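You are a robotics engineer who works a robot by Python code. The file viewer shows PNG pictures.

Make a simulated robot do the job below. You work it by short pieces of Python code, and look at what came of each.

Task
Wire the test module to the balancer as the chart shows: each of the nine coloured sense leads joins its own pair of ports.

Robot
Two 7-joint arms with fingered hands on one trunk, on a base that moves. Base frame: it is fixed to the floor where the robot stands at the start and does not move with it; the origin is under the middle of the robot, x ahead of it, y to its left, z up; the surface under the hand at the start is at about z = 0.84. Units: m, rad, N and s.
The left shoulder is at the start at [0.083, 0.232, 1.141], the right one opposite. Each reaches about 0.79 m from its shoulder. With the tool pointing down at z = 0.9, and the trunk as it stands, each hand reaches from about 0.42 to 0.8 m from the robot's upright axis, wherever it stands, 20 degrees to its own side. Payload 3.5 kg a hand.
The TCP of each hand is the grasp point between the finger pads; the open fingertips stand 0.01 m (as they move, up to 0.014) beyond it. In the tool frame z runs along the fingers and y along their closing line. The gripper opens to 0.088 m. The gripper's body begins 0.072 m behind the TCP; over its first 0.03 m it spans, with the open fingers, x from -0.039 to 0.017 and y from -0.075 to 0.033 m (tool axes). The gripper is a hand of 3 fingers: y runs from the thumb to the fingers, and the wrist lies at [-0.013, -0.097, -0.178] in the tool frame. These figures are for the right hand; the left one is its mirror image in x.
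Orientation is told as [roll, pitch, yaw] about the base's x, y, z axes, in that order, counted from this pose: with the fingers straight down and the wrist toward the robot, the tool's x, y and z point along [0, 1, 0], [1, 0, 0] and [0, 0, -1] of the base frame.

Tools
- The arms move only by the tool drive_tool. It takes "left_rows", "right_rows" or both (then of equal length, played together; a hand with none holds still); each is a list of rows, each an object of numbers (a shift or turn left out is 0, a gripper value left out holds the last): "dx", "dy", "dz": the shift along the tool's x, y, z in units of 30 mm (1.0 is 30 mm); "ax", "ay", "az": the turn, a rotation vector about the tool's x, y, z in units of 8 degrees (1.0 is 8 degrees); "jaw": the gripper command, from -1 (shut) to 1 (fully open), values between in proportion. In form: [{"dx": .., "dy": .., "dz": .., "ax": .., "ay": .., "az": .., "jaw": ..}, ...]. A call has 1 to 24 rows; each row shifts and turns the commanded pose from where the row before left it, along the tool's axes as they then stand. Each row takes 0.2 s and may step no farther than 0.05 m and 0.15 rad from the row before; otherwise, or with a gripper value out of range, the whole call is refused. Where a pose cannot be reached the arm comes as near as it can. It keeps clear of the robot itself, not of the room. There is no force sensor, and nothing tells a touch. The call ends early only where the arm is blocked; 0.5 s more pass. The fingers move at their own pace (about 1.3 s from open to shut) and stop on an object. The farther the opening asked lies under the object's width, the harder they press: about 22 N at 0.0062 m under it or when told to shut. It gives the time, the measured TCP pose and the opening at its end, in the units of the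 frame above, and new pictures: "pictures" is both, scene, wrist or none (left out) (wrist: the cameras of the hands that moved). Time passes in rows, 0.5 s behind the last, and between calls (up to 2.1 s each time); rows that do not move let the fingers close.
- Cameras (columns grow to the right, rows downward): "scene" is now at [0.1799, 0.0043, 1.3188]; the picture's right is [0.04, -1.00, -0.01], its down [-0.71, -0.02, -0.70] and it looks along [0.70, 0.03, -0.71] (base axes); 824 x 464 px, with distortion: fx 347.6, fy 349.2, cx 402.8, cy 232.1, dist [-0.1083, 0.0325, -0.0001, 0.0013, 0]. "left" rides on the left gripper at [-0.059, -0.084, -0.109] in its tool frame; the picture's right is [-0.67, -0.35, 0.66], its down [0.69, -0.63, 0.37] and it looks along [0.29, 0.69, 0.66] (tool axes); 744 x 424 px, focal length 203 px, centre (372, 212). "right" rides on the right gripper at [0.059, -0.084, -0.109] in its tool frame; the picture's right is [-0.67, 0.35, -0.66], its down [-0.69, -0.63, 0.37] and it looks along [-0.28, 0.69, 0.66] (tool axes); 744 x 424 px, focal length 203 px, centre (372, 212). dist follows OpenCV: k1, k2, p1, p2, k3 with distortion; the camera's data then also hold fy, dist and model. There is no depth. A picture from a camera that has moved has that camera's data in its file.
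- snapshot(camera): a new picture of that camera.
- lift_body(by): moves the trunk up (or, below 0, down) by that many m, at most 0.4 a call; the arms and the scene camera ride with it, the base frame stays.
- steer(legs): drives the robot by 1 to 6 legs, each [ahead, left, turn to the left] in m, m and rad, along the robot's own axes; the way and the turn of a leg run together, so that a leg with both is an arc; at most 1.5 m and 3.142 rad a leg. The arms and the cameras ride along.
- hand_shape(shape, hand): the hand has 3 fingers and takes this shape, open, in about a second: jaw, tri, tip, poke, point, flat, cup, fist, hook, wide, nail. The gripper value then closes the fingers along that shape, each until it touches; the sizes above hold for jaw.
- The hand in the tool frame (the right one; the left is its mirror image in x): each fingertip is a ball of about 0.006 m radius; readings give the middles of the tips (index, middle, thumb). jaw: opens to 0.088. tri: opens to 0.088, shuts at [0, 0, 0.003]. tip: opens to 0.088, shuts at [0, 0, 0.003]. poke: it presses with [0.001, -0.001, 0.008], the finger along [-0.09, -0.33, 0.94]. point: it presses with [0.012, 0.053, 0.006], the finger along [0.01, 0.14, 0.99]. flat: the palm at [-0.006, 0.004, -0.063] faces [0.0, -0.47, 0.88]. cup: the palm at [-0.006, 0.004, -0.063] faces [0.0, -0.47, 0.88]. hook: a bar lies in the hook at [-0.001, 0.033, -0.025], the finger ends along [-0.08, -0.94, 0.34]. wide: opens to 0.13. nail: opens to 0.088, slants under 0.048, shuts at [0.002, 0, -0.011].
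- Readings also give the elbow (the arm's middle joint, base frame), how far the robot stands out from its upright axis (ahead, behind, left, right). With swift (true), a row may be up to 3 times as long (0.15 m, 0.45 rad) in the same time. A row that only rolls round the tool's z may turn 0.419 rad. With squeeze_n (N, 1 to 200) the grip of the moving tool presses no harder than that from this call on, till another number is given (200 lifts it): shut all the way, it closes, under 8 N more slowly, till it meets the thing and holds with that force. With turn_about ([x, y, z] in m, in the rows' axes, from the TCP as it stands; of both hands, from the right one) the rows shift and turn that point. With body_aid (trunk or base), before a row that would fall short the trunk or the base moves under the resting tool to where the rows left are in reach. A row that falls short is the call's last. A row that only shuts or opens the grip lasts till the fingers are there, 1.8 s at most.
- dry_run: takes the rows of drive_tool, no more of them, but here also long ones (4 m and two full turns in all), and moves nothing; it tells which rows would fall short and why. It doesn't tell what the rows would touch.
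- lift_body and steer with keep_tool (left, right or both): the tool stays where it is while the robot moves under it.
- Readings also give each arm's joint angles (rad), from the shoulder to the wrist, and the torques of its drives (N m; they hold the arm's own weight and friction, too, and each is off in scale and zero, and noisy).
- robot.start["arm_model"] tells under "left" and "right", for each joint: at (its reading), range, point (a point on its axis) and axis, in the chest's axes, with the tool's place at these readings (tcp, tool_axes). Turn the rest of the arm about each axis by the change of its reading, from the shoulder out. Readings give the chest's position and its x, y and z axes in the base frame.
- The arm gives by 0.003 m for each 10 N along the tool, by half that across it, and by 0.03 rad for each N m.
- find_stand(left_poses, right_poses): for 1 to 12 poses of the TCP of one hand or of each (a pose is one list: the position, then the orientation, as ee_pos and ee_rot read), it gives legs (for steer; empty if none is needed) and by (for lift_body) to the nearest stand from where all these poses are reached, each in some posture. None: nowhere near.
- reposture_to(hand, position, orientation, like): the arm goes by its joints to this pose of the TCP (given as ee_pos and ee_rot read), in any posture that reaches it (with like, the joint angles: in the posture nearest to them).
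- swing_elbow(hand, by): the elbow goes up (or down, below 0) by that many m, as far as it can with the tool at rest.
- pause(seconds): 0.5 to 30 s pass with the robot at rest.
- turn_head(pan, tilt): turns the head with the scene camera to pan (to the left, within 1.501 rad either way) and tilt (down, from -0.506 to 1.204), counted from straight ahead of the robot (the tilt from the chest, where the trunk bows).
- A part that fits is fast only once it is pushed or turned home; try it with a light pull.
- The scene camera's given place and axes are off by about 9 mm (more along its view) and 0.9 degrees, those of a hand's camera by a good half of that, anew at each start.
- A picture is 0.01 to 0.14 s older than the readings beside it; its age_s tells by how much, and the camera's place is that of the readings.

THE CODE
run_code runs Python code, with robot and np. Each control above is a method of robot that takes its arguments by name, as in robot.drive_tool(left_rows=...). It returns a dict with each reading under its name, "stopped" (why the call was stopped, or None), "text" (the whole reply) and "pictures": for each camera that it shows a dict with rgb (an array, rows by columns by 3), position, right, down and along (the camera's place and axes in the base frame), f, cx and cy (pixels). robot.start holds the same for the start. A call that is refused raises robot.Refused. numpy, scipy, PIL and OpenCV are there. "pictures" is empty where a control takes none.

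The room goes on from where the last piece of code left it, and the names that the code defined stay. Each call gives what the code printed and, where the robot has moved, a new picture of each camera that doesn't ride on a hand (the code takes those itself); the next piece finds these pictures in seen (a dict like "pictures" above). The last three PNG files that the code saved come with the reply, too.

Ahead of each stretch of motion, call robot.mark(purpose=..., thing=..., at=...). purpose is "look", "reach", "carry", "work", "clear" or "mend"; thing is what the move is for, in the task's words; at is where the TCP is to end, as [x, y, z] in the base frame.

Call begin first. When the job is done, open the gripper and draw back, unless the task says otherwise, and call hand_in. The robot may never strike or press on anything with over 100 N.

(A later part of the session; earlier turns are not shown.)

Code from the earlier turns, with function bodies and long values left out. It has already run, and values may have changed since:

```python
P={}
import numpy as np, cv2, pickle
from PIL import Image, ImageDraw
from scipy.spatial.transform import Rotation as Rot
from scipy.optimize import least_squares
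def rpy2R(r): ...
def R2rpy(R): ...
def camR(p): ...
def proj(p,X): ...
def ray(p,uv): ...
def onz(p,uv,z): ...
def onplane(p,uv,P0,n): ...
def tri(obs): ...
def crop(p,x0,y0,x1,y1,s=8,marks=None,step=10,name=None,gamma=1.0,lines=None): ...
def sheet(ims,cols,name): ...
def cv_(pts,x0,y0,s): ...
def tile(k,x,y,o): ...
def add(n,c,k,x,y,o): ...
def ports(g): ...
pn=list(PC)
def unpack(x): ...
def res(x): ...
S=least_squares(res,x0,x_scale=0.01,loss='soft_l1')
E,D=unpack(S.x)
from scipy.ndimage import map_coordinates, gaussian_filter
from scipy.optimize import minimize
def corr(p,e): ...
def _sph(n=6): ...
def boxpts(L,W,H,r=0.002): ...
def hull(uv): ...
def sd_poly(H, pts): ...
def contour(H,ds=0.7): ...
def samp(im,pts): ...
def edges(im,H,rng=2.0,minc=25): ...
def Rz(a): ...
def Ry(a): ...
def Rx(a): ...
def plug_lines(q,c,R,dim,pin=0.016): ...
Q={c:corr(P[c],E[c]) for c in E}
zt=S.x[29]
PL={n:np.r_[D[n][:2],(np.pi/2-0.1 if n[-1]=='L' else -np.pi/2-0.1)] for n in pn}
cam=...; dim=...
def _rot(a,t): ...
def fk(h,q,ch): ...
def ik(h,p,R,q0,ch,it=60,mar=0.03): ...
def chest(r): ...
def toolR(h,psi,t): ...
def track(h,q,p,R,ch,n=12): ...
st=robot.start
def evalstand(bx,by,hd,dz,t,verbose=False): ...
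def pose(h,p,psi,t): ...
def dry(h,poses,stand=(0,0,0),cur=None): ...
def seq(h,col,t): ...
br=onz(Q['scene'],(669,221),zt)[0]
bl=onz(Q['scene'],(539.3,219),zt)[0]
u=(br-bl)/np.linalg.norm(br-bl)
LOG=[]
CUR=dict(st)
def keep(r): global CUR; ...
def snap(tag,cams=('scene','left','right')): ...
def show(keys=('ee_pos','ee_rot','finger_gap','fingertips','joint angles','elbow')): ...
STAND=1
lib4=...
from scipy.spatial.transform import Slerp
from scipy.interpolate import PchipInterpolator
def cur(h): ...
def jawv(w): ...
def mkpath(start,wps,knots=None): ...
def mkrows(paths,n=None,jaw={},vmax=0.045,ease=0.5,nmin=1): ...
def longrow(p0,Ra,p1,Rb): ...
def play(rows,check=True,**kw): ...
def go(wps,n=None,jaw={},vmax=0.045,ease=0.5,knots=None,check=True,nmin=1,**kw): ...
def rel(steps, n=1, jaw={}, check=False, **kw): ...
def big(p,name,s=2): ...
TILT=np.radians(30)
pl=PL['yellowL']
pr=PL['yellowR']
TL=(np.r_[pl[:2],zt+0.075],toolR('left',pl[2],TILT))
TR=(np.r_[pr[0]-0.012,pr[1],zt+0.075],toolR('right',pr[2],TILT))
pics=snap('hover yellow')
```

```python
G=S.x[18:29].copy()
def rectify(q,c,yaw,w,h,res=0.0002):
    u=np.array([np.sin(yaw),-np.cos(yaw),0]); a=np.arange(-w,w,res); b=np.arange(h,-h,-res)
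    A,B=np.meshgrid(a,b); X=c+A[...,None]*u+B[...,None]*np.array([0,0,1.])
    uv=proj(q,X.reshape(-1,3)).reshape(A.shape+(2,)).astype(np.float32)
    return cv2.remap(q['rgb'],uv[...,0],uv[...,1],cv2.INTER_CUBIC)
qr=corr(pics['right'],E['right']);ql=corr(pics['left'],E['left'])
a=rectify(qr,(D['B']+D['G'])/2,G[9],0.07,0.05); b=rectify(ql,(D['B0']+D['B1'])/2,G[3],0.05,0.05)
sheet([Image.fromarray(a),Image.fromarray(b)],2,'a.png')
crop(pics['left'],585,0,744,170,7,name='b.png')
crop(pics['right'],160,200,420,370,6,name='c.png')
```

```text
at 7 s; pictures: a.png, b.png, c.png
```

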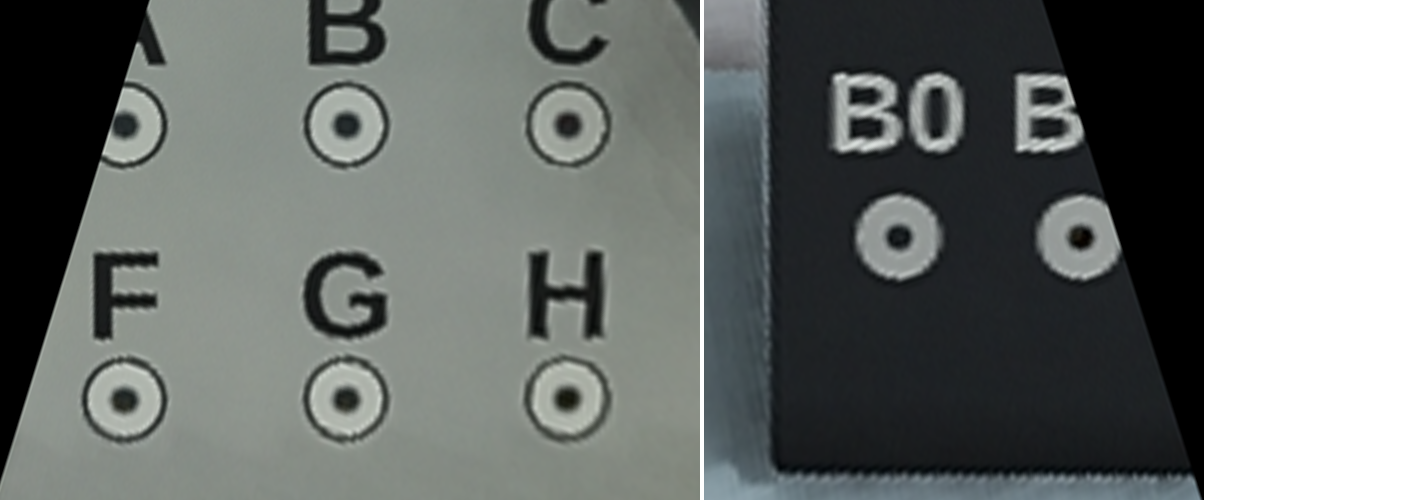

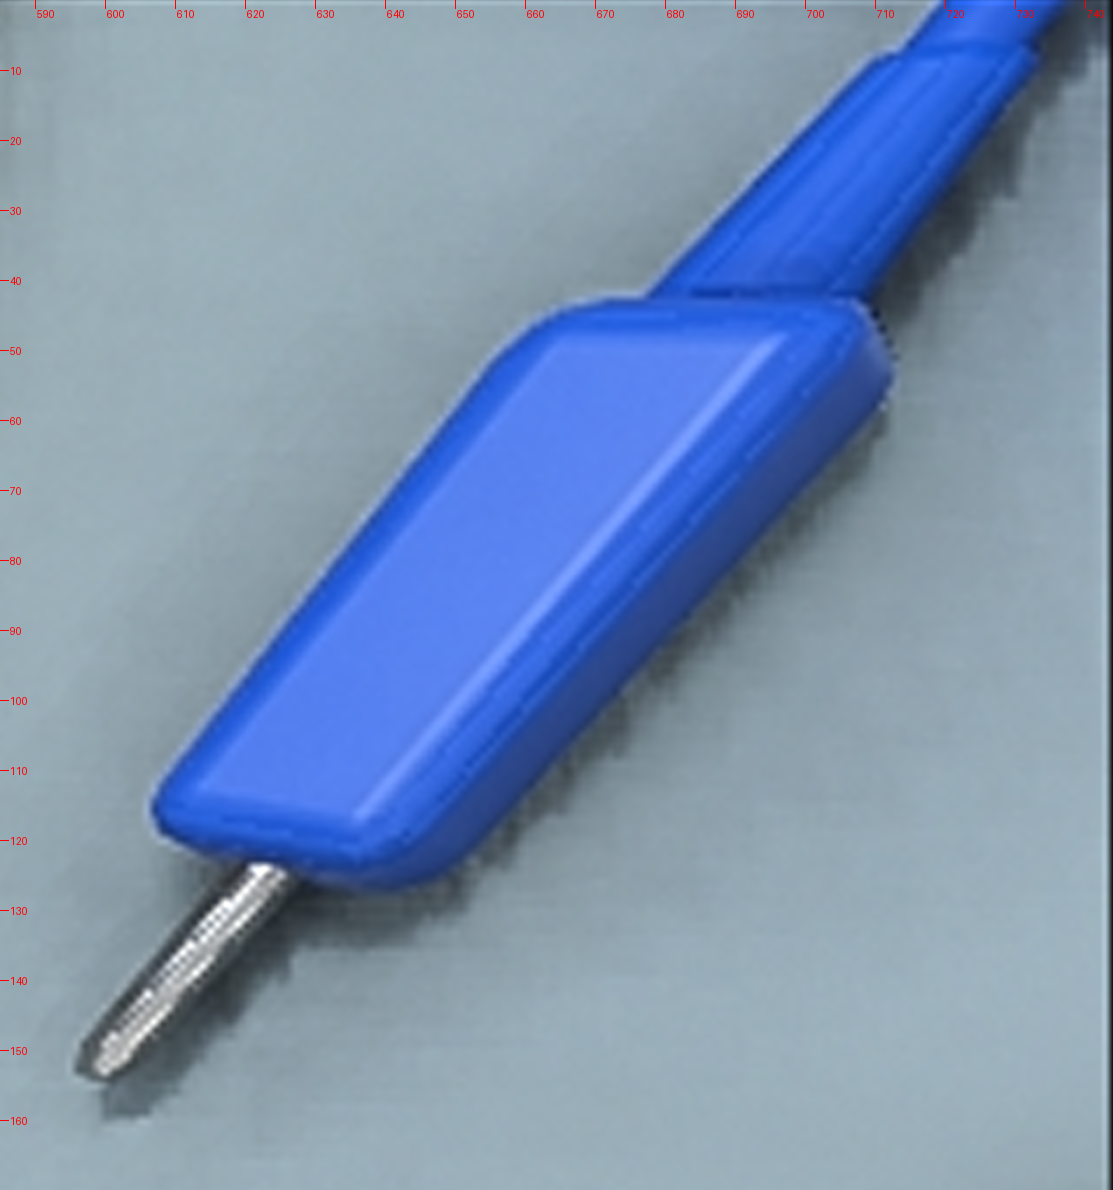

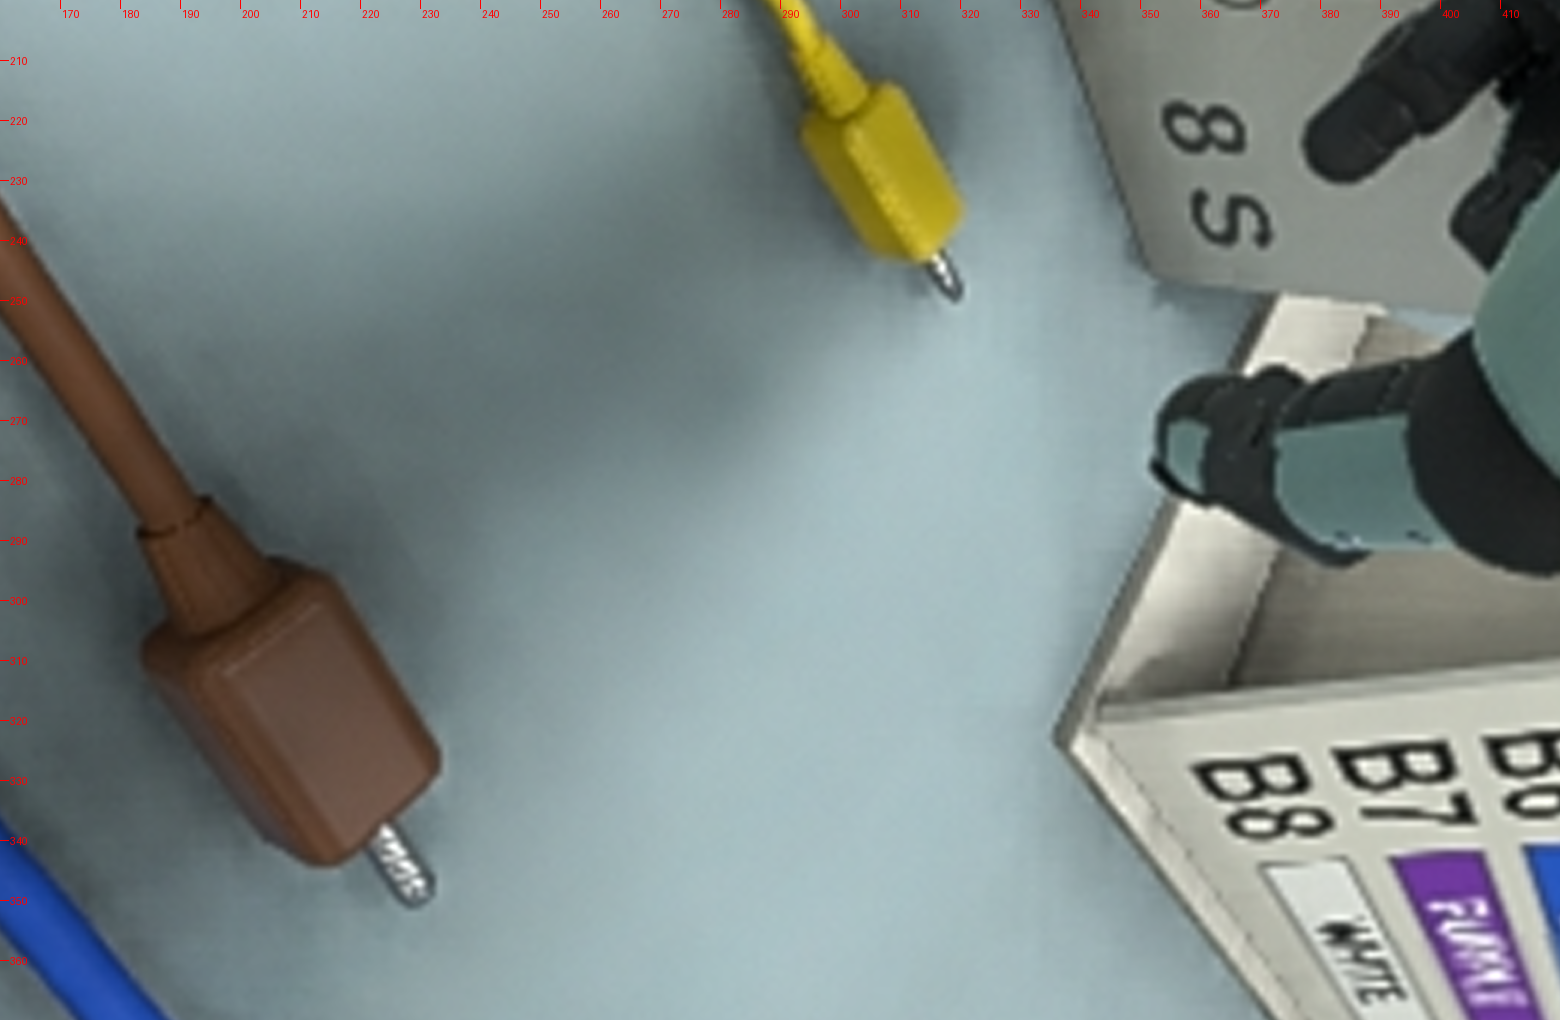

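```python
for L in LOG:
    for h in('left','right'):
        p=np.array(L['rd'][h+'_ee_pos']);R=rpy2R(L['rd'][h+'_ee_rot']);c=L['pics'][h]
        print(L['tag'],h,R.T@(c['position']-p),np.degrees(Rot.from_matrix(R.T@camR(c)).as_rotvec()))
lib5=r'''
def ports(g):
    D={}
    u=np.array([np.sin(g[3]),-np.cos(g[3]),0])
    for i in range(9): D['B%d'%i]=np.array(g[:3])+u*(i-4)*g[4]
    u=np.array([np.sin(g[9]),-np.cos(g[9]),0])
    for i,n in enumerate('ABCDE'): D[n]=np.array([g[5],g[6],g[7]])+u*(i-2)*g[10]
    for i,n in enumerate('FGHJ'): D[n]=np.array([g[5],g[6],g[8]])+u*(i-2)*g[10]
    return D
def pyaw(n,g): return g[3] if len(n)==2 else g[9]
def infront(q,X): return (np.array(X)-q['position'])@q['along']>0.02
def findport(q,n,g,search=4,shift=(0,0)):
    c=ports(g)[n]; yaw=pyaw(n,g); nrm=np.array([np.cos(yaw),np.sin(yaw),0]); u=np.array([np.sin(yaw),-np.cos(yaw),0])
    if not infront(q,c): return None
    th=np.linspace(0,2*np.pi,24); ring=proj(q,c+0.0098*(np.cos(th)[:,None]*u+np.sin(th)[:,None]*np.array([0,0,1.])))
    uv=proj(q,c)[0]; Hh,Ww=q['rgb'].shape[:2]
    lo=np.floor(ring.min(0)-2).astype(int); hi=np.ceil(ring.max(0)+2).astype(int)
    if (ring.min(0)+shift<-1).any() or ring[:,0].max()+shift[0]>Ww or ring[:,1].max()+shift[1]>Hh: return None
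    ss=4; xs=lo[0]+(np.arange((hi[0]-lo[0])*ss)+0.5)/ss-0.5; ys=lo[1]+(np.arange((hi[1]-lo[1])*ss)+0.5)/ss-0.5
    XX,YY=np.meshgrid(xs,ys); X=onplane(q,np.c_[XX.ravel(),YY.ravel()],c,nrm); r=np.linalg.norm(X-c,axis=1).reshape(XX.shape)
    T=np.where(r<0.0024,0.1,np.where(r<0.008,1,0.1)) if len(n)==2 else np.where(r<0.0024,0.1,np.where(r<0.0073,1,np.where(r<0.0083,0.15,0.7)))
    T=gaussian_filter(T,0.6*ss); k=(r<0.0098); k[::2]=False;k[:,::2]=False
    pts=np.c_[XX[k],YY[k]]; tv=T[k]-T[k].mean(); tv/=np.linalg.norm(tv)
    if len(pts)>1500: j=np.random.RandomState(0).choice(len(pts),1500,replace=False); pts=pts[j]; tv=tv[j]-tv[j].mean(); tv/=np.linalg.norm(tv)
    gr=q['rgb'].astype(np.float32).mean(2)
    def ncc(d):
        v=map_coordinates(gr,[pts[:,1]+d[1],pts[:,0]+d[0]],order=1,mode='nearest'); v=v-v.mean()
        return -(v@tv)/(np.linalg.norm(v)+1e-6)
    gs=np.arange(-search,search+0.01,0.75); best=min(((ncc((shift[0]+a,shift[1]+b)),shift[0]+a,shift[1]+b) for a in gs for b in gs))
    o=minimize(ncc,best[1:],method='Nelder-Mead',options=dict(xatol=0.02,fatol=1e-5,initial_simplex=np.array(best[1:])+np.array([[0,0],[.4,0],[0,.4]])))
    return uv+o.x,-o.fun,o.x
def cone_pts(L):
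    th=np.linspace(0,2*np.pi,16,endpoint=False)
    return np.vstack([np.c_[np.full(16,-L/2-a),r*np.cos(th),r*np.sin(th)] for a,r in((0,0.0040),(0.012,0.0027))])
def plug_edges(q,c,R,dim,rng,shift=np.zeros(2)):
    H=hull(proj(q,boxpts(*dim)@R.T+c))+shift
    e=edges(q['rgb'],H,rng)
    if len(e)==0: return e,H
    C=hull(proj(q,cone_pts(dim[0])@R.T+c))+shift
    e=e[sd_poly(C,e)>0.8]
    pin=proj(q,[c+R[:,0]*(dim[0]/2+a) for a in np.linspace(0,0.014,10)])+shift
    sc=q['f']/((c-q['position'])@q['along'])
    if len(e): e=e[np.linalg.norm(e[:,None]-pin[None],axis=2).min(1)>0.002*sc+0.5]
    return e,H
REF={'black':(45,47,52),'brown':(120,72,52),'red':(205,45,45),'orange':(245,135,55),'yellow':(235,215,45),'green':(45,150,70),'blue':(45,95,225),'purple':(135,65,200),'white':(240,240,245)}
def colmask(im,col):
    hsv=cv2.cvtColor(im,cv2.COLOR_RGB2HSV).astype(int);h,s,v=hsv[...,0]*2,hsv[...,1],hsv[...,2]
    hin=lambda a,b:((h-a)%360)<=((b-a)%360)
    return {'black':(v<85)&(s<110),'white':(v>200)&(s<25),'brown':hin(350,35)&(s>65)&(v<175)&(v>35),'red':hin(345,10)&(s>120)&(v>80),'orange':hin(12,36)&(s>120)&(v>120),'yellow':hin(42,70)&(s>110)&(v>70),'green':hin(105,155)&(s>100),'blue':hin(210,240)&(s>130),'purple':hin(255,295)&(s>80)}[col]
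def findplug(q,col,c,R,dim,search=5):
    if not infront(q,c): return None
    H=hull(proj(q,boxpts(*dim)@R.T+c)); Hh,Ww=q['rgb'].shape[:2]
    if H.min()<1 or H[:,0].max()>Ww-2 or H[:,1].max()>Hh-2: return None
    m=colmask(q['rgb'],col).astype(np.float32)
    lo=np.floor(H.min(0)).astype(int);hi=np.ceil(H.max(0)).astype(int)
    XX,YY=np.meshgrid(np.arange(lo[0],hi[0]+1),np.arange(lo[1],hi[1]+1)); pts=np.c_[XX.ravel(),YY.ravel()]; pts=pts[sd_poly(H,pts)<0]
    if len(pts)<8: return None
    best=max((m[np.clip(pts[:,1]+b,0,Hh-1),np.clip(pts[:,0]+a,0,Ww-1)].mean()-1e-4*(a*a+b*b),a,b) for a in range(-search,search+1) for b in range(-search,search+1))
    sh=np.array(best[1:],float)
    if best[0]<0.55: return None
    for rng in(2,1.5,1.2):
        e,H=plug_edges(q,c,R,dim,rng,sh)
        if len(e)<12: return None
        o=least_squares(lambda d:sd_poly(H+d,e),[0.,0.],loss='soft_l1',f_scale=0.3); sh=sh+o.x
    return proj(q,c)[0]+sh,best[0],sh,np.median(abs(o.fun)),e
'''
open('lib5.py','w').write(lib5); exec(lib5)
def detect(L,search=4,plugs=None,psearch=5,minncc=0.75):
    L.setdefault('po',{});L.setdefault('pl',{})
    for c,p in L['pics'].items():
        q=cam(L,c); po={};pl={}
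        for n in ports(G):
            f=findport(q,n,G,search)
            if f and f[1]>minncc: po[n]=f
        for n in (plugs if plugs is not None else pn):
            f=findplug(q,n[:-1],np.r_[PL[n][:2],zt+0.006],Rz(PL[n][2]),dim,psearch)
            if f: pl[n]=f
        L['po'][c]=po;L['pl'][c]=pl
def cam(L,c): return corr(corr(L['pics'][c],E[c]),L.get('e',{}).get(c,np.zeros(6)))
for L in LOG:
    detect(L,search=5 if L is not LOG[-1] else 9,psearch=5 if L is not LOG[-1] else 16)
    for c in L['pics']:
        print(L['tag'],c,' '.join('%s %.2f(%.1f %.1f)'%(n,f[1],*f[2]) for n,f in L['po'][c].items()))
        print('     ',' '.join('%s %.2f(%.1f %.1f)%.2f'%(n,f[1],*f[2],f[3]) for n,f in L['pl'][c].items()))
```

```text
start left [-0.0613 -0.0847 -0.1093] [ -41.7101  -46.8166 -130.8116]
start right [ 0.0585 -0.0858 -0.1095] [-41.727   46.9673 130.7044]
stand1 left [-0.0587 -0.0831 -0.1105] [ -41.6658  -46.8336 -130.9003]
stand1 right [ 0.0582 -0.0837 -0.11  ] [-41.6658  46.8579 130.8038]
hover yellow left [-0.0586 -0.0847 -0.1111] [ -41.6526  -46.8848 -130.789 ]
hover yellow right [ 0.0589 -0.0854 -0.11  ] [-41.5687  46.8243 130.7194]
start scene B0 0.98(-0.1 -0.1) B1 0.97(-0.1 -0.1) B2 0.98(-0.1 -0.1) B3 0.98(-0.1 -0.1) B4 0.96(-0.1 -0.0) B5 0.97(-0.1 -0.1) B6 0.98(-0.1 -0.0) B7 0.97(-0.1 -0.0) B8 0.97(-0.1 -0.0) A 0.88(-0.1 0.2) B 0.91(-0.1 0.0) C 0.86(-0.0 0.0) D 0.93(0.0 -0.0) E 0.91(0.0 -0.1) F 0.89(-0.0 0.3) G 0.81(-0.1 0.2) H 0.86(-0.0 0.2) J 0.85(0.0 -0.0)
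      brownL 0.84(0.0 0.0)0.13 brownR 0.78(0.0 0.2)0.13 yellowL 0.94(0.1 0.0)0.15 yellowR 0.85(0.1 0.2)0.12 blueL 0.96(-0.1 0.2)0.14 blueR 0.95(-0.1 0.0)0.11 orangeL 0.84(0.1 0.0)0.12 orangeR 0.82(0.1 0.3)0.12 purpleL 0.95(-0.0 0.2)0.10 purpleR 0.94(-0.1 0.0)0.15 blackL 0.95(0.1 0.0)0.10 blackR 0.94(-0.1 0.0)0.11 redL 0.85(0.2 0.2)0.13 redR 0.90(-0.2 0.1)0.11 whiteL 0.58(0.3 0.2)0.25 whiteR 0.61(-0.1 0.3)0.12 greenL 0.96(0.2 0.2)0.13 greenR 0.98(-0.1 0.0)0.14
start left B0 0.88(-0.1 0.0) B1 0.88(-0.1 0.0) B2 0.86(0.0 -0.1) B3 0.88(-0.1 0.2) B4 0.91(-0.0 0.0) B5 0.88(0.2 -0.0) B6 0.90(0.0 0.0) B7 0.89(0.0 0.0) B8 0.89(0.0 0.2) A 0.77(0.4 0.3) B 0.85(0.4 -0.0) C 0.79(0.4 -0.0) D 0.85(0.3 -0.0) E 0.82(0.3 -0.1) J 0.82(0.3 -0.1)
      brownL 0.55(-2.3 0.2)0.80 brownR 0.76(-0.3 0.0)0.10 yellowR 0.86(-0.4 0.1)0.07 blueL 0.93(-0.1 0.1)0.07 blueR 0.95(-1.2 0.2)0.08 orangeL 0.82(0.0 0.0)0.07 orangeR 0.80(-0.2 -0.1)0.08 purpleL 0.94(-0.3 0.1)0.14 blackL 0.98(-2.7 -1.2)1.07 redL 0.89(-0.3 -0.1)0.10 whiteL 0.80(-0.1 -0.2)0.15 whiteR 0.87(-1.5 -0.1)0.36 greenL 0.98(-0.3 -0.2)0.37
start right B0 0.95(-0.1 -0.1) B1 0.97(-0.1 -0.1) B2 0.97(0.0 -0.0) B3 0.97(-0.1 -0.1) B4 0.96(-0.0 -0.0) B5 0.96(-0.1 -0.0) B6 0.95(-0.1 0.0) B7 0.95(-0.1 0.0) B8 0.97(-0.1 0.0) A 0.81(-0.1 0.2) B 0.82(-0.1 0.3) C 0.76(-0.1 0.3) D 0.79(-0.1 0.3) F 0.79(-0.2 0.2) J 0.82(-0.0 0.3)
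      brownR 0.70(0.2 0.3)0.14 yellowR 0.83(0.2 0.2)0.07 blueL 0.91(0.1 0.1)0.09 blueR 0.88(0.1 0.1)0.10 orangeR 0.80(0.2 0.3)0.05 purpleL 0.93(0.2 0.1)0.08 purpleR 0.84(0.3 0.2)0.07 blackR 0.85(0.1 0.0)0.18 redL 0.88(1.0 0.4)0.13 redR 0.90(0.1 -0.1)0.10 whiteR 0.84(0.4 -0.6)0.57
stand1 scene B0 0.98(0.5 0.8) B1 0.98(0.5 0.8) B2 0.98(0.5 0.8) B3 0.98(0.4 0.8) B4 0.98(0.4 0.8) B5 0.97(0.4 0.8) B6 0.97(0.3 0.8) B7 0.98(0.3 0.8) B8 0.98(0.3 0.8) A 0.91(0.3 1.0) B 0.89(0.3 0.9) C 0.86(0.3 0.9) D 0.91(0.3 0.8) E 0.92(0.3 0.7) F 0.84(0.3 1.0) G 0.83(0.1 0.9) H 0.84(0.2 0.8) J 0.90(0.3 0.8)
      brownL 0.83(0.7 0.8)0.09 brownR 0.81(0.2 0.4)0.14 yellowL 0.90(0.6 0.6)0.12 yellowR 0.90(0.1 0.7)0.13 blueL 0.92(0.5 0.7)0.11 blueR 0.99(-0.3 0.1)0.13 orangeL 0.89(1.2 0.6)0.08 orangeR 0.81(0.5 0.6)0.12 purpleL 0.95(0.3 0.5)0.12 purpleR 0.92(-0.5 0.0)0.12 blackL 0.93(0.8 0.2)0.15 blackR 0.94(-0.4 0.0)0.10 redL 0.94(0.8 0.3)0.10 whiteL 0.61(1.8 -0.1)0.27 whiteR 0.69(-0.4 -0.6)0.84 greenL 0.99(1.0 -0.0)0.18
stand1 left B0 0.94(-0.1 -0.0) B1 0.92(-0.1 -0.1) B2 0.92(-0.1 -0.1) B3 0.91(-0.1 -0.1) B4 0.92(-0.1 -0.1) B5 0.93(-0.2 -0.0) B6 0.93(-0.1 -0.0) B7 0.92(-0.2 -0.1) B8 0.93(-0.3 -0.1) B 0.80(-0.5 0.3) C 0.80(-0.6 -0.1) D 0.85(-0.7 0.2) E 0.86(-1.0 0.0) G 0.76(-0.6 0.0) J 0.78(-0.7 -0.1)
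      brownR 0.82(-3.1 -0.2)0.10 yellowL 0.93(0.3 -1.0)0.38 yellowR 0.89(-2.4 -0.4)0.56 blueL 0.97(-0.5 -0.3)0.13 orangeL 0.87(0.1 -0.9)0.15 orangeR 0.92(-2.7 -0.9)0.22 purpleL 0.93(-1.1 -0.8)0.14 blackL 0.90(-0.7 -1.2)0.11 redL 0.96(-1.0 -1.8)0.17
stand1 right B0 0.94(1.0 1.5) B1 0.95(0.9 1.4) B2 0.97(0.9 1.4) B3 0.97(0.8 1.3) B4 0.97(0.5 1.2) B5 0.96(0.5 1.0) B6 0.97(0.3 1.0) B7 0.98(0.3 0.9) B8 0.94(0.2 0.9) A 0.92(-0.1 1.0) B 0.92(-0.1 0.9) C 0.92(-0.1 0.9) D 0.89(-0.0 0.8) E 0.84(-0.0 0.5) F 0.89(-0.1 0.8) G 0.84(-0.1 0.9) H 0.77(-0.1 0.9) J 0.87(-0.1 0.8)
      brownR 0.78(0.5 0.4)0.09 yellowR 0.84(0.2 0.4)0.07 blueR 0.65(-0.9 -1.2)0.17 orangeR 0.84(1.0 0.3)0.22 purpleL 0.95(3.2 1.4)0.13 purpleR 0.91(0.3 -0.4)0.17 blackR 0.93(0.2 -0.8)0.10 whiteR 0.90(1.0 -0.5)0.16
hover yellow scene B0 0.98(0.3 0.8) B1 0.98(0.3 0.8) B2 0.97(0.3 0.7) B3 0.97(0.3 0.8) B4 0.97(0.3 0.8) B5 0.97(0.3 0.8) B6 0.98(0.3 0.8) B7 0.98(0.3 0.8) B8 0.98(0.3 0.8) A 0.85(0.5 1.0) F 0.91(0.4 1.0)
      brownL 0.82(0.4 0.8)0.12 brownR 0.88(0.4 0.8)0.12 yellowL 0.94(0.5 0.6)0.23 yellowR 0.95(0.6 0.7)0.07 blueL 0.97(0.2 0.9)0.09 blueR 0.96(0.3 0.5)0.10 orangeL 0.83(0.3 0.6)0.12 orangeR 0.84(0.6 0.9)0.16 purpleL 0.94(0.3 0.9)0.15 purpleR 0.92(0.3 0.6)0.15 blackL 0.94(0.4 0.6)0.13 blackR 0.99(0.1 0.6)0.11 redL 0.88(0.6 0.8)0.18 whiteL 0.67(0.7 1.0)0.16 whiteR 0.74(0.6 0.1)0.65 greenL 1.00(0.9 0.6)0.16
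hover yellow left B0 0.89(-0.6 -9.1) B1 0.76(-0.0 -12.5)
      brownL 0.96(0.5 -1.3)0.23 yellowL 0.99(0.8 0.1)0.35 blueL 0.98(11.8 -5.9)0.26 orangeL 0.90(1.6 3.4)0.42
hover yellow right B 0.94(-1.5 -1.0) C 0.95(-1.0 1.4) F 0.95(-5.3 -3.0) G 0.96(-4.0 -0.2) H 0.95(-3.0 1.3) J 0.96(-2.3 2.0)
      brownR 0.93(-8.4 6.3)0.45 yellowR 0.99(-4.0 2.5)0.08
at 7 s; pictures: none, as the robot has not moved
```

```python
lib6=r'''
from scipy.sparse import lil_matrix
def ba(logs,verbose=True,sp=0.001,sr=0.0015):
    global G,zt
    cams=['scene','left','right']; ims=[(L,c) for L in logs for c in L.get('po',{}) if len(L['po'][c])+len(L['pl'][c])>0]
    pls=sorted({n for L,c in ims for n in L['pl'][c]}); k0=30+2*len(pls)
    x0=np.r_[np.ravel([E[c] for c in cams]),G,zt,np.ravel([PL[n][:2] for n in pls]),np.ravel([L.setdefault('e',{}).get(c,np.zeros(6)) for L,c in ims])]
    def one(x,i):
        L,c=ims[i]; j=cams.index(c); e=x[k0+6*i:k0+6*i+6]
        q=corr(corr(L['pics'][c],x[6*j:6*j+6]),e); D=ports(x[18:29])
        X=[D[n] for n in L['po'][c]]+[np.r_[x[30+2*pls.index(n):32+2*pls.index(n)],x[29]+0.006] for n in L['pl'][c]]
        U=[f[0] for f in L['po'][c].values()]+[f[0] for f in L['pl'][c].values()]
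        w=np.r_[np.full(len(L['po'][c]),0.12),[0.2+0.015*np.ptp(f[4],axis=0).max() for f in L['pl'][c].values()]]
        return np.r_[((proj(q,X)-U)/w[:,None]).ravel(),e[:3]/sp,e[3:]/sr]
    def pri(x): return np.r_[x[:3]/0.006,x[3:6]/0.009,x[6:9]/0.003,x[9:12]/0.005,x[12:15]/0.003,x[15:18]/0.005]
    def res(x): return np.concatenate([one(x,i) for i in range(len(ims))]+[pri(x)])
    def jac(x):
        rs=[one(x,i) for i in range(len(ims))]; off=np.r_[0,np.cumsum([len(r) for r in rs])]; J=np.zeros((off[-1]+18,len(x)))
        for i,(L,c) in enumerate(ims):
            j=cams.index(c); idx=list(range(6*j,6*j+6))+list(range(18,30))+list(range(k0+6*i,k0+6*i+6))+[30+2*pls.index(n)+a for n in L['pl'][c] for a in(0,1)]
            for a in idx:
                y=x.copy();y[a]+=1e-6;J[off[i]:off[i+1],a]=(one(y,i)-rs[i])/1e-6
        J[-18:,:18]=np.diag(pri(np.ones(18))); return J
    o=least_squares(res,x0,jac,loss='soft_l1',f_scale=2,x_scale=0.001,max_nfev=15); x=o.x
    for j,c in enumerate(cams): E[c]=x[6*j:6*j+6]
    G=x[18:29]; zt=x[29]
    for i,n in enumerate(pls): PL[n][:2]=x[30+2*i:32+2*i]
    for i,(L,c) in enumerate(ims): L['e'][c]=x[k0+6*i:k0+6*i+6]
    if verbose:
        sd=np.sqrt(np.diag(np.linalg.inv(o.jac.T@o.jac)))
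        print('rms',np.sqrt(np.mean(o.fun**2)));print({c:np.round(E[c]*1000,1) for c in cams});print('G',G,zt);print('sd',np.round(sd[:30]*1000,1))
        for i,(L,c) in enumerate(ims): print(' ',L['tag'],c,np.round(L['e'][c]*1000,1),'rms %.2f'%np.sqrt(np.mean(one(x,i)[:-6]**2)))
def fit_heads(logs,fitdim=False):
    global dim
    ob=[(n,cam(L,c),f[4]) for L in logs for c in L.get('pl',{}) for n,f in L['pl'][c].items()]
    pls=sorted({o[0] for o in ob})
    def rr(n,v,d): return np.concatenate([sd_poly(hull(proj(q,boxpts(*d)@Rz(v[2]).T+np.r_[v[:2],zt+0.006])),e) for m,q,e in ob if m==n])
    for n in pls: PL[n]=least_squares(lambda v:rr(n,v,dim),PL[n],loss='soft_l1',f_scale=0.3,x_scale=[.001,.001,.05]).x
    if fitdim:
        o=least_squares(lambda d:np.concatenate([rr(n,PL[n],d) for n in pls]),dim,loss='soft_l1',f_scale=0.3,x_scale=0.001); dim=o.x; print('dim',dim)
'''
open('lib6.py','w').write(lib6); exec(lib6)
BAD={('start','left'):['brownL','blackL','whiteR'],('start','right'):['whiteR'],('stand1','left'):['yellowL'],('stand1','right'):['blueR','whiteR'],('stand1','scene'):['whiteR'],('hover yellow','scene'):['whiteR']}
def clean():
    for L in LOG:
        for c in L.get('pl',{}):
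            for n in BAD.get((L['tag'],c),[]): L['pl'][c].pop(n,None)
clean(); ba(LOG,False)
for it in range(2):
    for L in LOG: detect(L,search=1.5,psearch=1)
    clean(); fit_heads(LOG,True)
    for L in LOG: detect(L,search=1.5,psearch=1)
    clean(); ba(LOG,it==1)
for n in pn: print(n,PL[n][:2],np.degrees(PL[n][2]).round(1))
L=LOG[-1]
ims=[]
for c,n in[('left','yellowL'),('left','blueL'),('right','yellowR'),('right','brownR')]:
    q=cam(L,c);cc=np.r_[PL[n][:2],zt+0.006];u,v=proj(q,cc)[0]; w=30 if 'yel' in n else 75
    ims.append(crop(q,u-w,v-w,u+w,v+w,300//w,step=0,lines=plug_lines(q,cc,Rz(PL[n][2]),dim,0.014)))
sheet(ims,2,'a.png')
```

```text
dim [0.0272 0.0123 0.0124]
dim [0.0271 0.0124 0.0122]
rms 0.40349336487047666
{'scene': array([ -0.9,  -3.8,   6.9, -10. ,  -7. ,  10.4]), 'left': array([ 1.3, -3.4, -5.3, -2.9, 10.2, -2. ]), 'right': array([-3.6,  2.3,  3.4, -4. , -3.5, -6.6])}
G [ 0.8216  0.249   0.8907 -0.0866  0.035   0.7715 -0.0706  0.9365  0.8845 -0.1098  0.042 ] 0.8428675542419294
sd [1.8 2.1 2.4 2.  2.  1.9 1.6 2.  2.4 2.1 2.1 2.1 1.7 1.9 2.2 2.2 1.9 1.8 2.6 1.6 1.8 2.5 0.1 2.5 1.6 1.8 1.8 2.5 0.1 1.8]
  start scene [ 0.1 -0.3  0.5 -0.4  0.   0. ] rms 0.27
  start left [-0.7 -0.4  0.4  0.  -0.2 -0.9] rms 0.35
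  start right [-0.5 -0.1  0.6 -0.4 -0.2  0. ] rms 0.36
  stand1 scene [ 0.2  0.3 -0.8  0.2 -0.3  0.3] rms 0.26
  stand1 left [ 0.6  0.3 -1.7 -0.1  0.8  0.9] rms 0.55
  stand1 right [-0.6  0.4 -1.3  0.3 -0.7 -0.6] rms 0.30
  hover yellow scene [-0.3 -0.1  0.5 -0.1  0.1 -0.1] rms 0.20
  hover yellow left [ 0.3 -0.3  0.5 -0.2  0.1 -0.2] rms 0.20
  hover yellow right [ 0.7 -0.1  0.9 -0.3  0.6  0.1] rms 0.40
brownL [0.7878 0.5225] 75.3
brownR [ 0.6252 -0.0994] -105.0
yellowL [0.7414 0.5204] 80.3
yellowR [ 0.7127 -0.1118] -90.7
blueL [0.68  0.403] 81.5
blueR [ 0.5869 -0.2334] -98.7
orangeL [0.6709 0.6209] 81.6
orangeR [ 0.5714 -0.014 ] -99.6
purpleL [0.5913 0.2992] 81.4
purpleR [ 0.4926 -0.3367] -98.9
blackL [0.5836 0.4325] 81.1
blackR [ 0.481  -0.2022] -99.6
redL [0.5185 0.3603] 87.1
redR [ 0.3609 -0.2568] -103.8
whiteL [0.4964 0.536 ] 87.2
whiteR [ 0.4718 -0.1055] -88.9
greenL [0.4101 0.2803] 81.4
greenR [ 0.3078 -0.3549] -99.5
at 7 s; pictures: a.png
```

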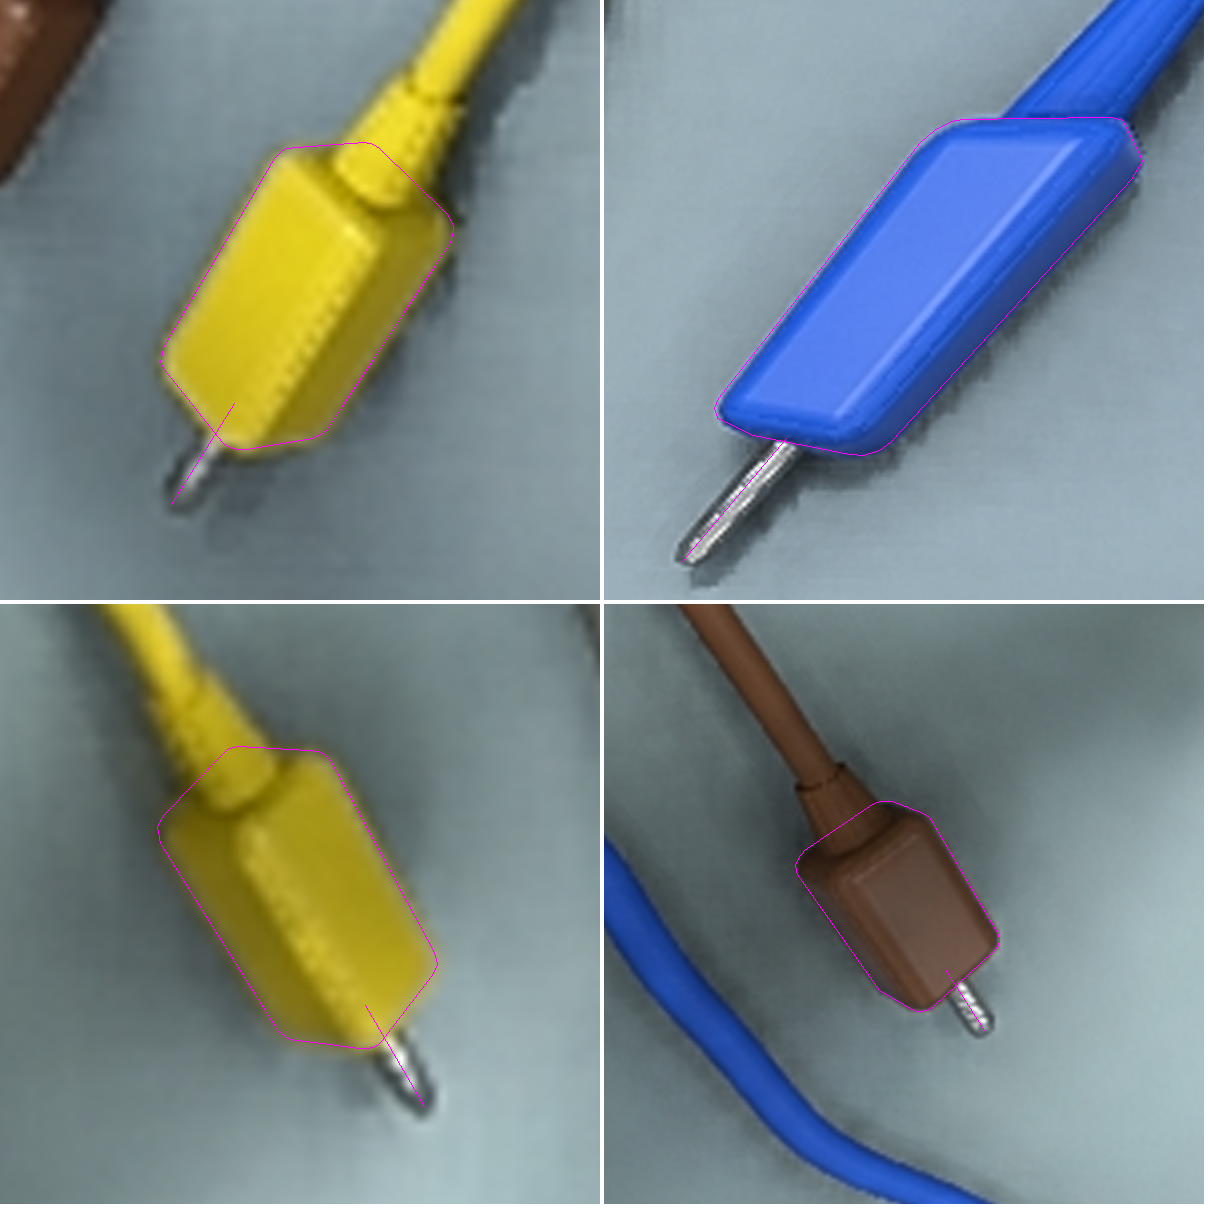

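```python
ALLS=np.array([[np.cos(a)*np.cos(b),np.sin(a)*np.cos(b),np.sin(b)] for a in np.linspace(0,2*np.pi,40) for b in np.linspace(-np.pi/2,np.pi/2,21)])
def tip_lines(L,c,h,r=0.006):
    q=cam(L,c);p=np.array(L['rd'][h+'_ee_pos']);R=rpy2R(L['rd'][h+'_ee_rot']);o=[]
    for f in np.array(L['rd'][h+'_fingertips'])[[0,2]]:
        H=hull(proj(q,p+R@f+ALLS*r));o.append(np.vstack([H,H[:1]]))
    return o
ims=[]
for L in LOG[1:]:
    for h in('left','right'):
        ims.append(crop(L['pics'][h],325,180,425,340,5,step=20,lines=tip_lines(L,h,h),gamma=0.7))
sheet(ims,4,'a.png')
for L in LOG:
    for h in('left','right'):
        p=np.array(L['rd'][h+'_ee_pos']);R=rpy2R(L['rd'][h+'_ee_rot']);c=cam(L,h)
        print(L['tag'],h,R.T@(c['position']-p),np.degrees(Rot.from_matrix(R.T@camR(c)).as_rotvec()))
L=LOG[-1]
sheet([crop(L['pics']['scene'],90,170,160,260,9,lines=tip_lines(L,'scene','left'),gamma=0.7),crop(L['pics']['scene'],440,180,510,270,9,lines=tip_lines(L,'scene','right'),gamma=0.7),crop(LOG[1]['pics']['scene'],505,90,585,200,7,lines=tip_lines(LOG[1],'scene','right'),gamma=0.7)],3,'b.png')
```

```text
start left [-0.0657 -0.0858 -0.1135] [ -41.0524  -46.4647 -131.1574]
start right [ 0.0585 -0.0859 -0.1033] [-41.6792  46.3979 130.5513]
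stand1 left [-0.064  -0.0866 -0.1151] [ -40.972   -46.3894 -131.1663]
stand1 right [ 0.0585 -0.0855 -0.1048] [-41.5764  46.2961 130.6013]
hover yellow left [-0.0636 -0.0863 -0.1146] [ -40.9894  -46.4883 -131.1037]
hover yellow right [ 0.0581 -0.0848 -0.1043] [-41.5771  46.2853 130.5533]
at 7 s; pictures: b.png
```

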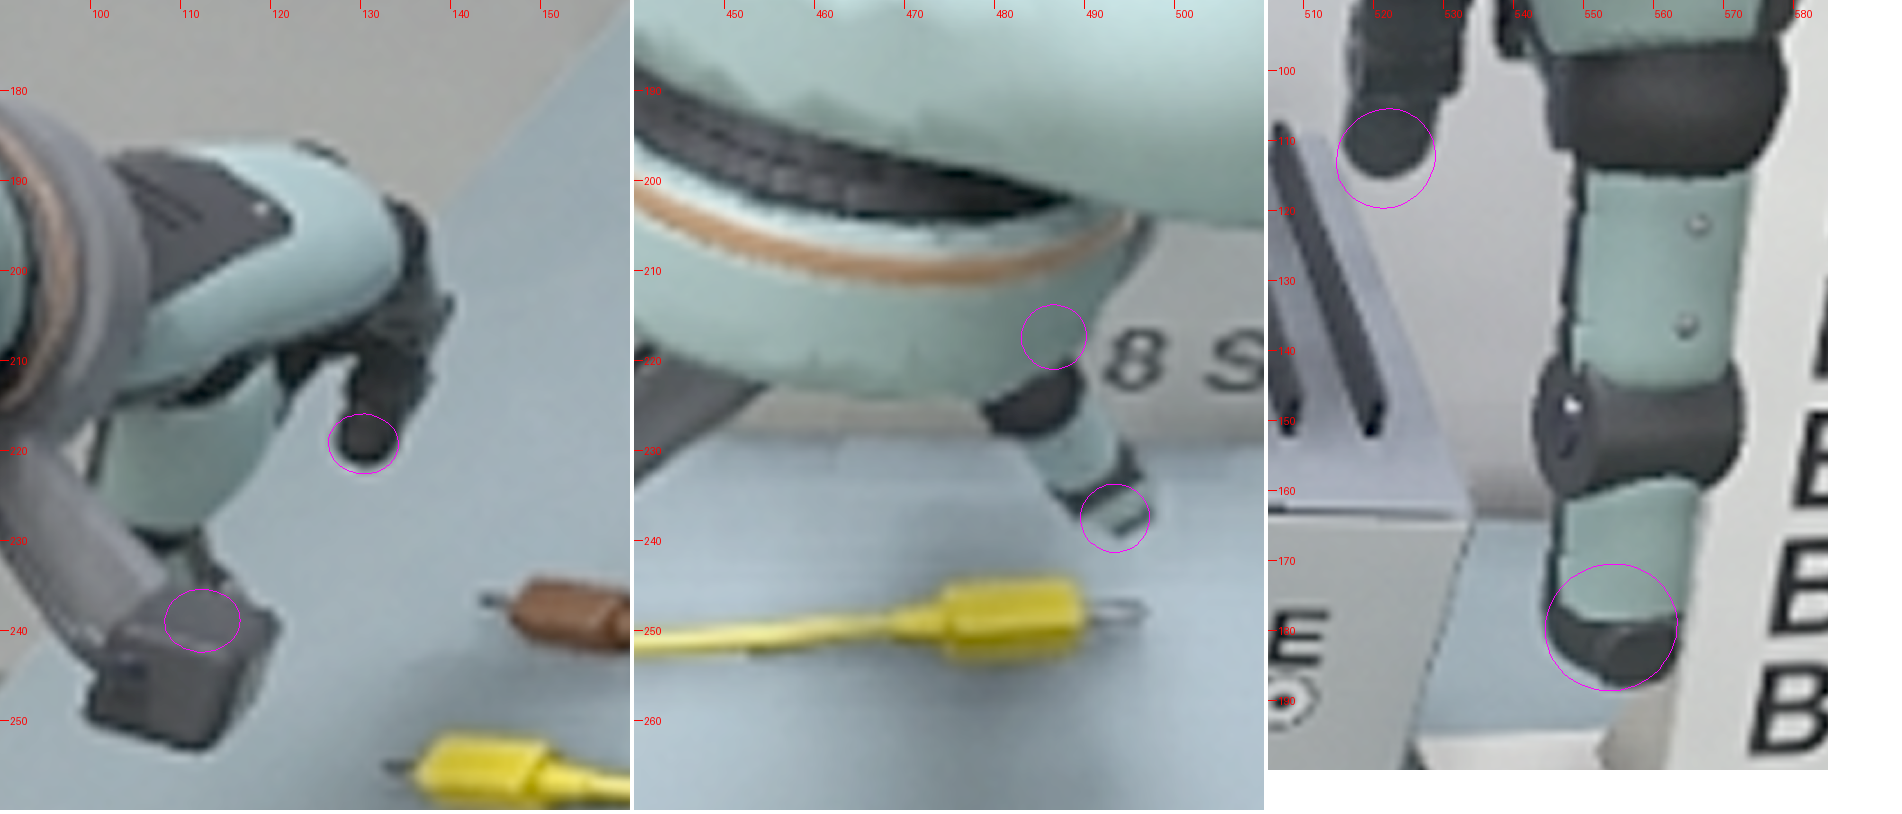

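View /workdir/runs/start0/a.png

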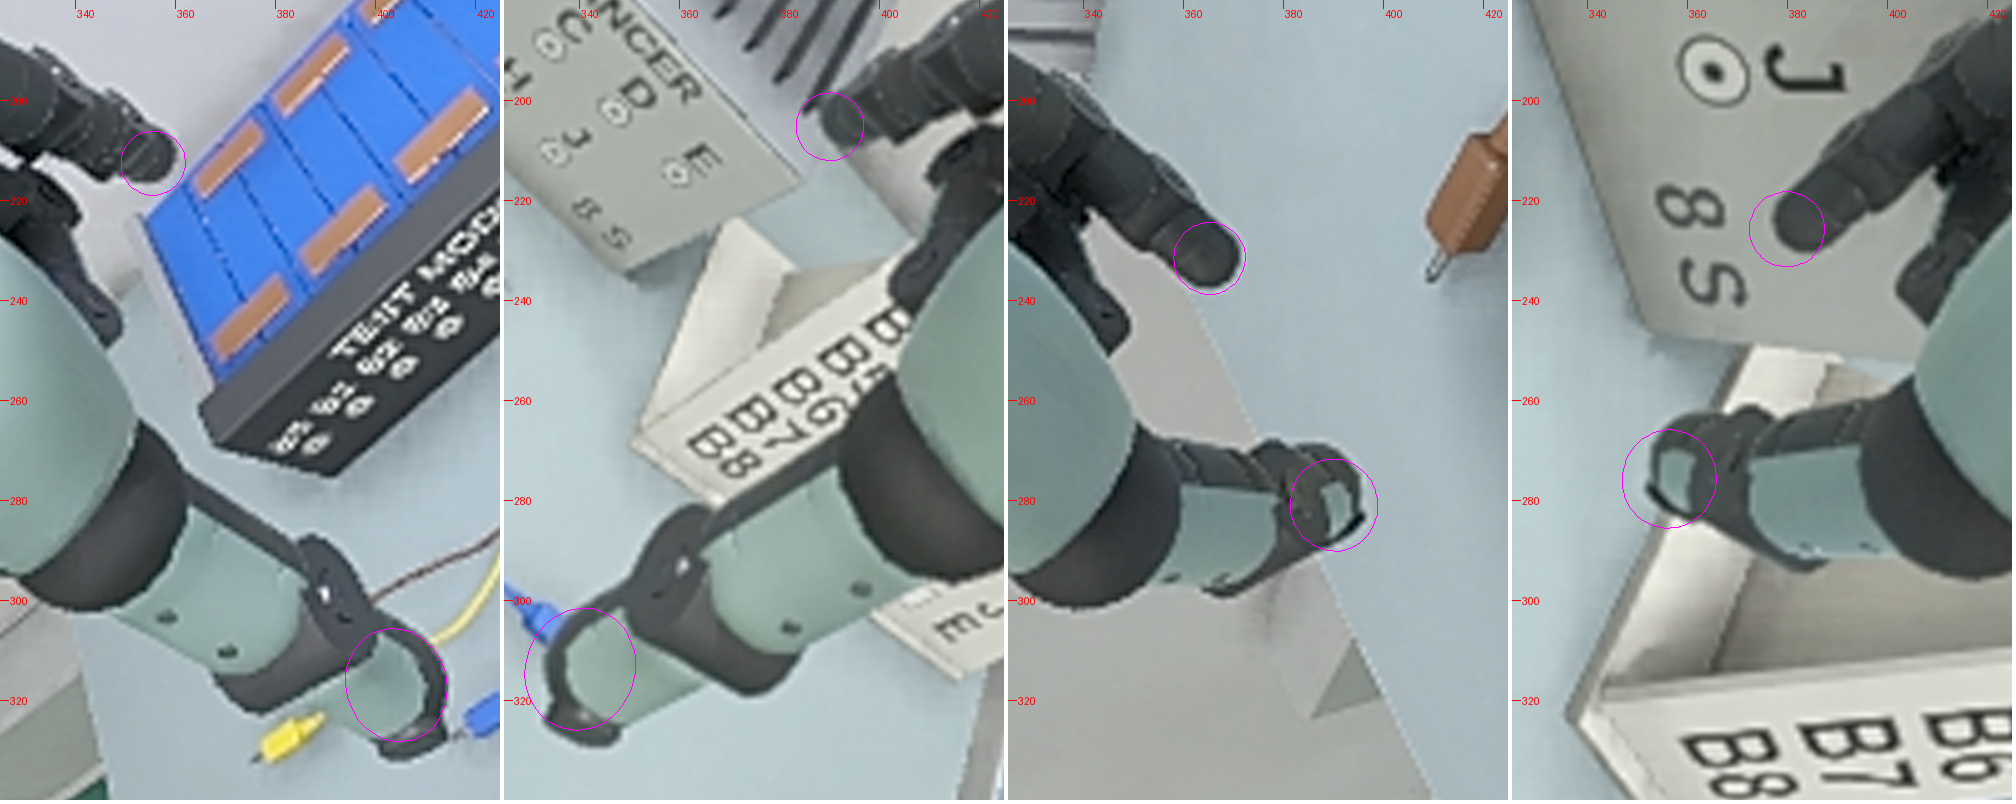

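```python
def fit_tip(L,c,uv,r,dirn):
    im=L['pics'][c]['rgb']; x=np.r_[uv,r]
    for it in range(4):
        th=dirn+np.linspace(-1.35,1.35,25); n=np.c_[np.cos(th),np.sin(th)]; t=np.arange(-2.5,2.51,0.1)
        Sg=samp(im,x[:2]+n[:,None]*(x[2]+t)[None,:,None]).mean(2); d=np.maximum(np.gradient(Sg,axis=1),0)**3
        e=x[:2]+n*(x[2]+(d@t)/d.sum(1))[:,None]
        x=least_squares(lambda v:np.linalg.norm(e-v[:2],axis=1)-v[2],x,loss='soft_l1',f_scale=0.1).x
    return x
TIPOB=[]
ims=[]
for li,c,h,uv,r,dr in[(1,'left','left',(355.4,211.4),5,0.6),(1,'right','right',(393.4,204.8),5.4,2.3),(2,'left','left',(365.4,231.8),5.8,0.8),(2,'right','right',(383.2,224.4),6.2,2.4),(2,'scene','left',(130.5,218.3),3,1.6),(1,'scene','right',(521.3,109.5),5.8,1.6)]:
    L=LOG[li];x=fit_tip(L,c,uv,r,dr);q=cam(L,c);p=np.array(L['rd'][h+'_ee_pos']);R=rpy2R(L['rd'][h+'_ee_rot']);X=p+R@L['rd'][h+'_fingertips'][0]
    dist=(X-q['position'])@q['along']; print(li,c,h,x,'pred',proj(q,X)[0],'r mm',x[2]*dist/q['f']*1000)
    TIPOB.append((li,c,h,x[:2],x[2])); th=np.linspace(0,6.3,40)
    ims.append(crop(L['pics'][c],x[0]-16,x[1]-16,x[0]+16,x[1]+16,12,gamma=0.7,lines=[x[:2]+x[2]*np.c_[np.cos(th),np.sin(th)]]))
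sheet(ims,3,'a.png')
```

```text
1 left left [354.3068 210.8056   5.8443] pred [355.6708 212.6412] r mm 5.45376936031119
1 right right [394.6789 202.5915   6.966 ] pred [390.1763 205.3501] r mm 6.185462821338514
2 left left [364.8175 231.0419   6.6354] pred [365.3274 231.6706] r mm 5.570037402460332
2 right right [383.8059 223.8216   6.7922] pred [379.9599 225.8486] r mm 5.42324701407415
2 scene left [130.7023 218.1291   3.7309] pred [130.4093 219.325 ] r mm 6.336009182862992
1 scene right [521.8365 108.9311   6.6554] pred [521.7952 112.6816] r mm 5.705486175680386
at 7 s; pictures: a.png
```

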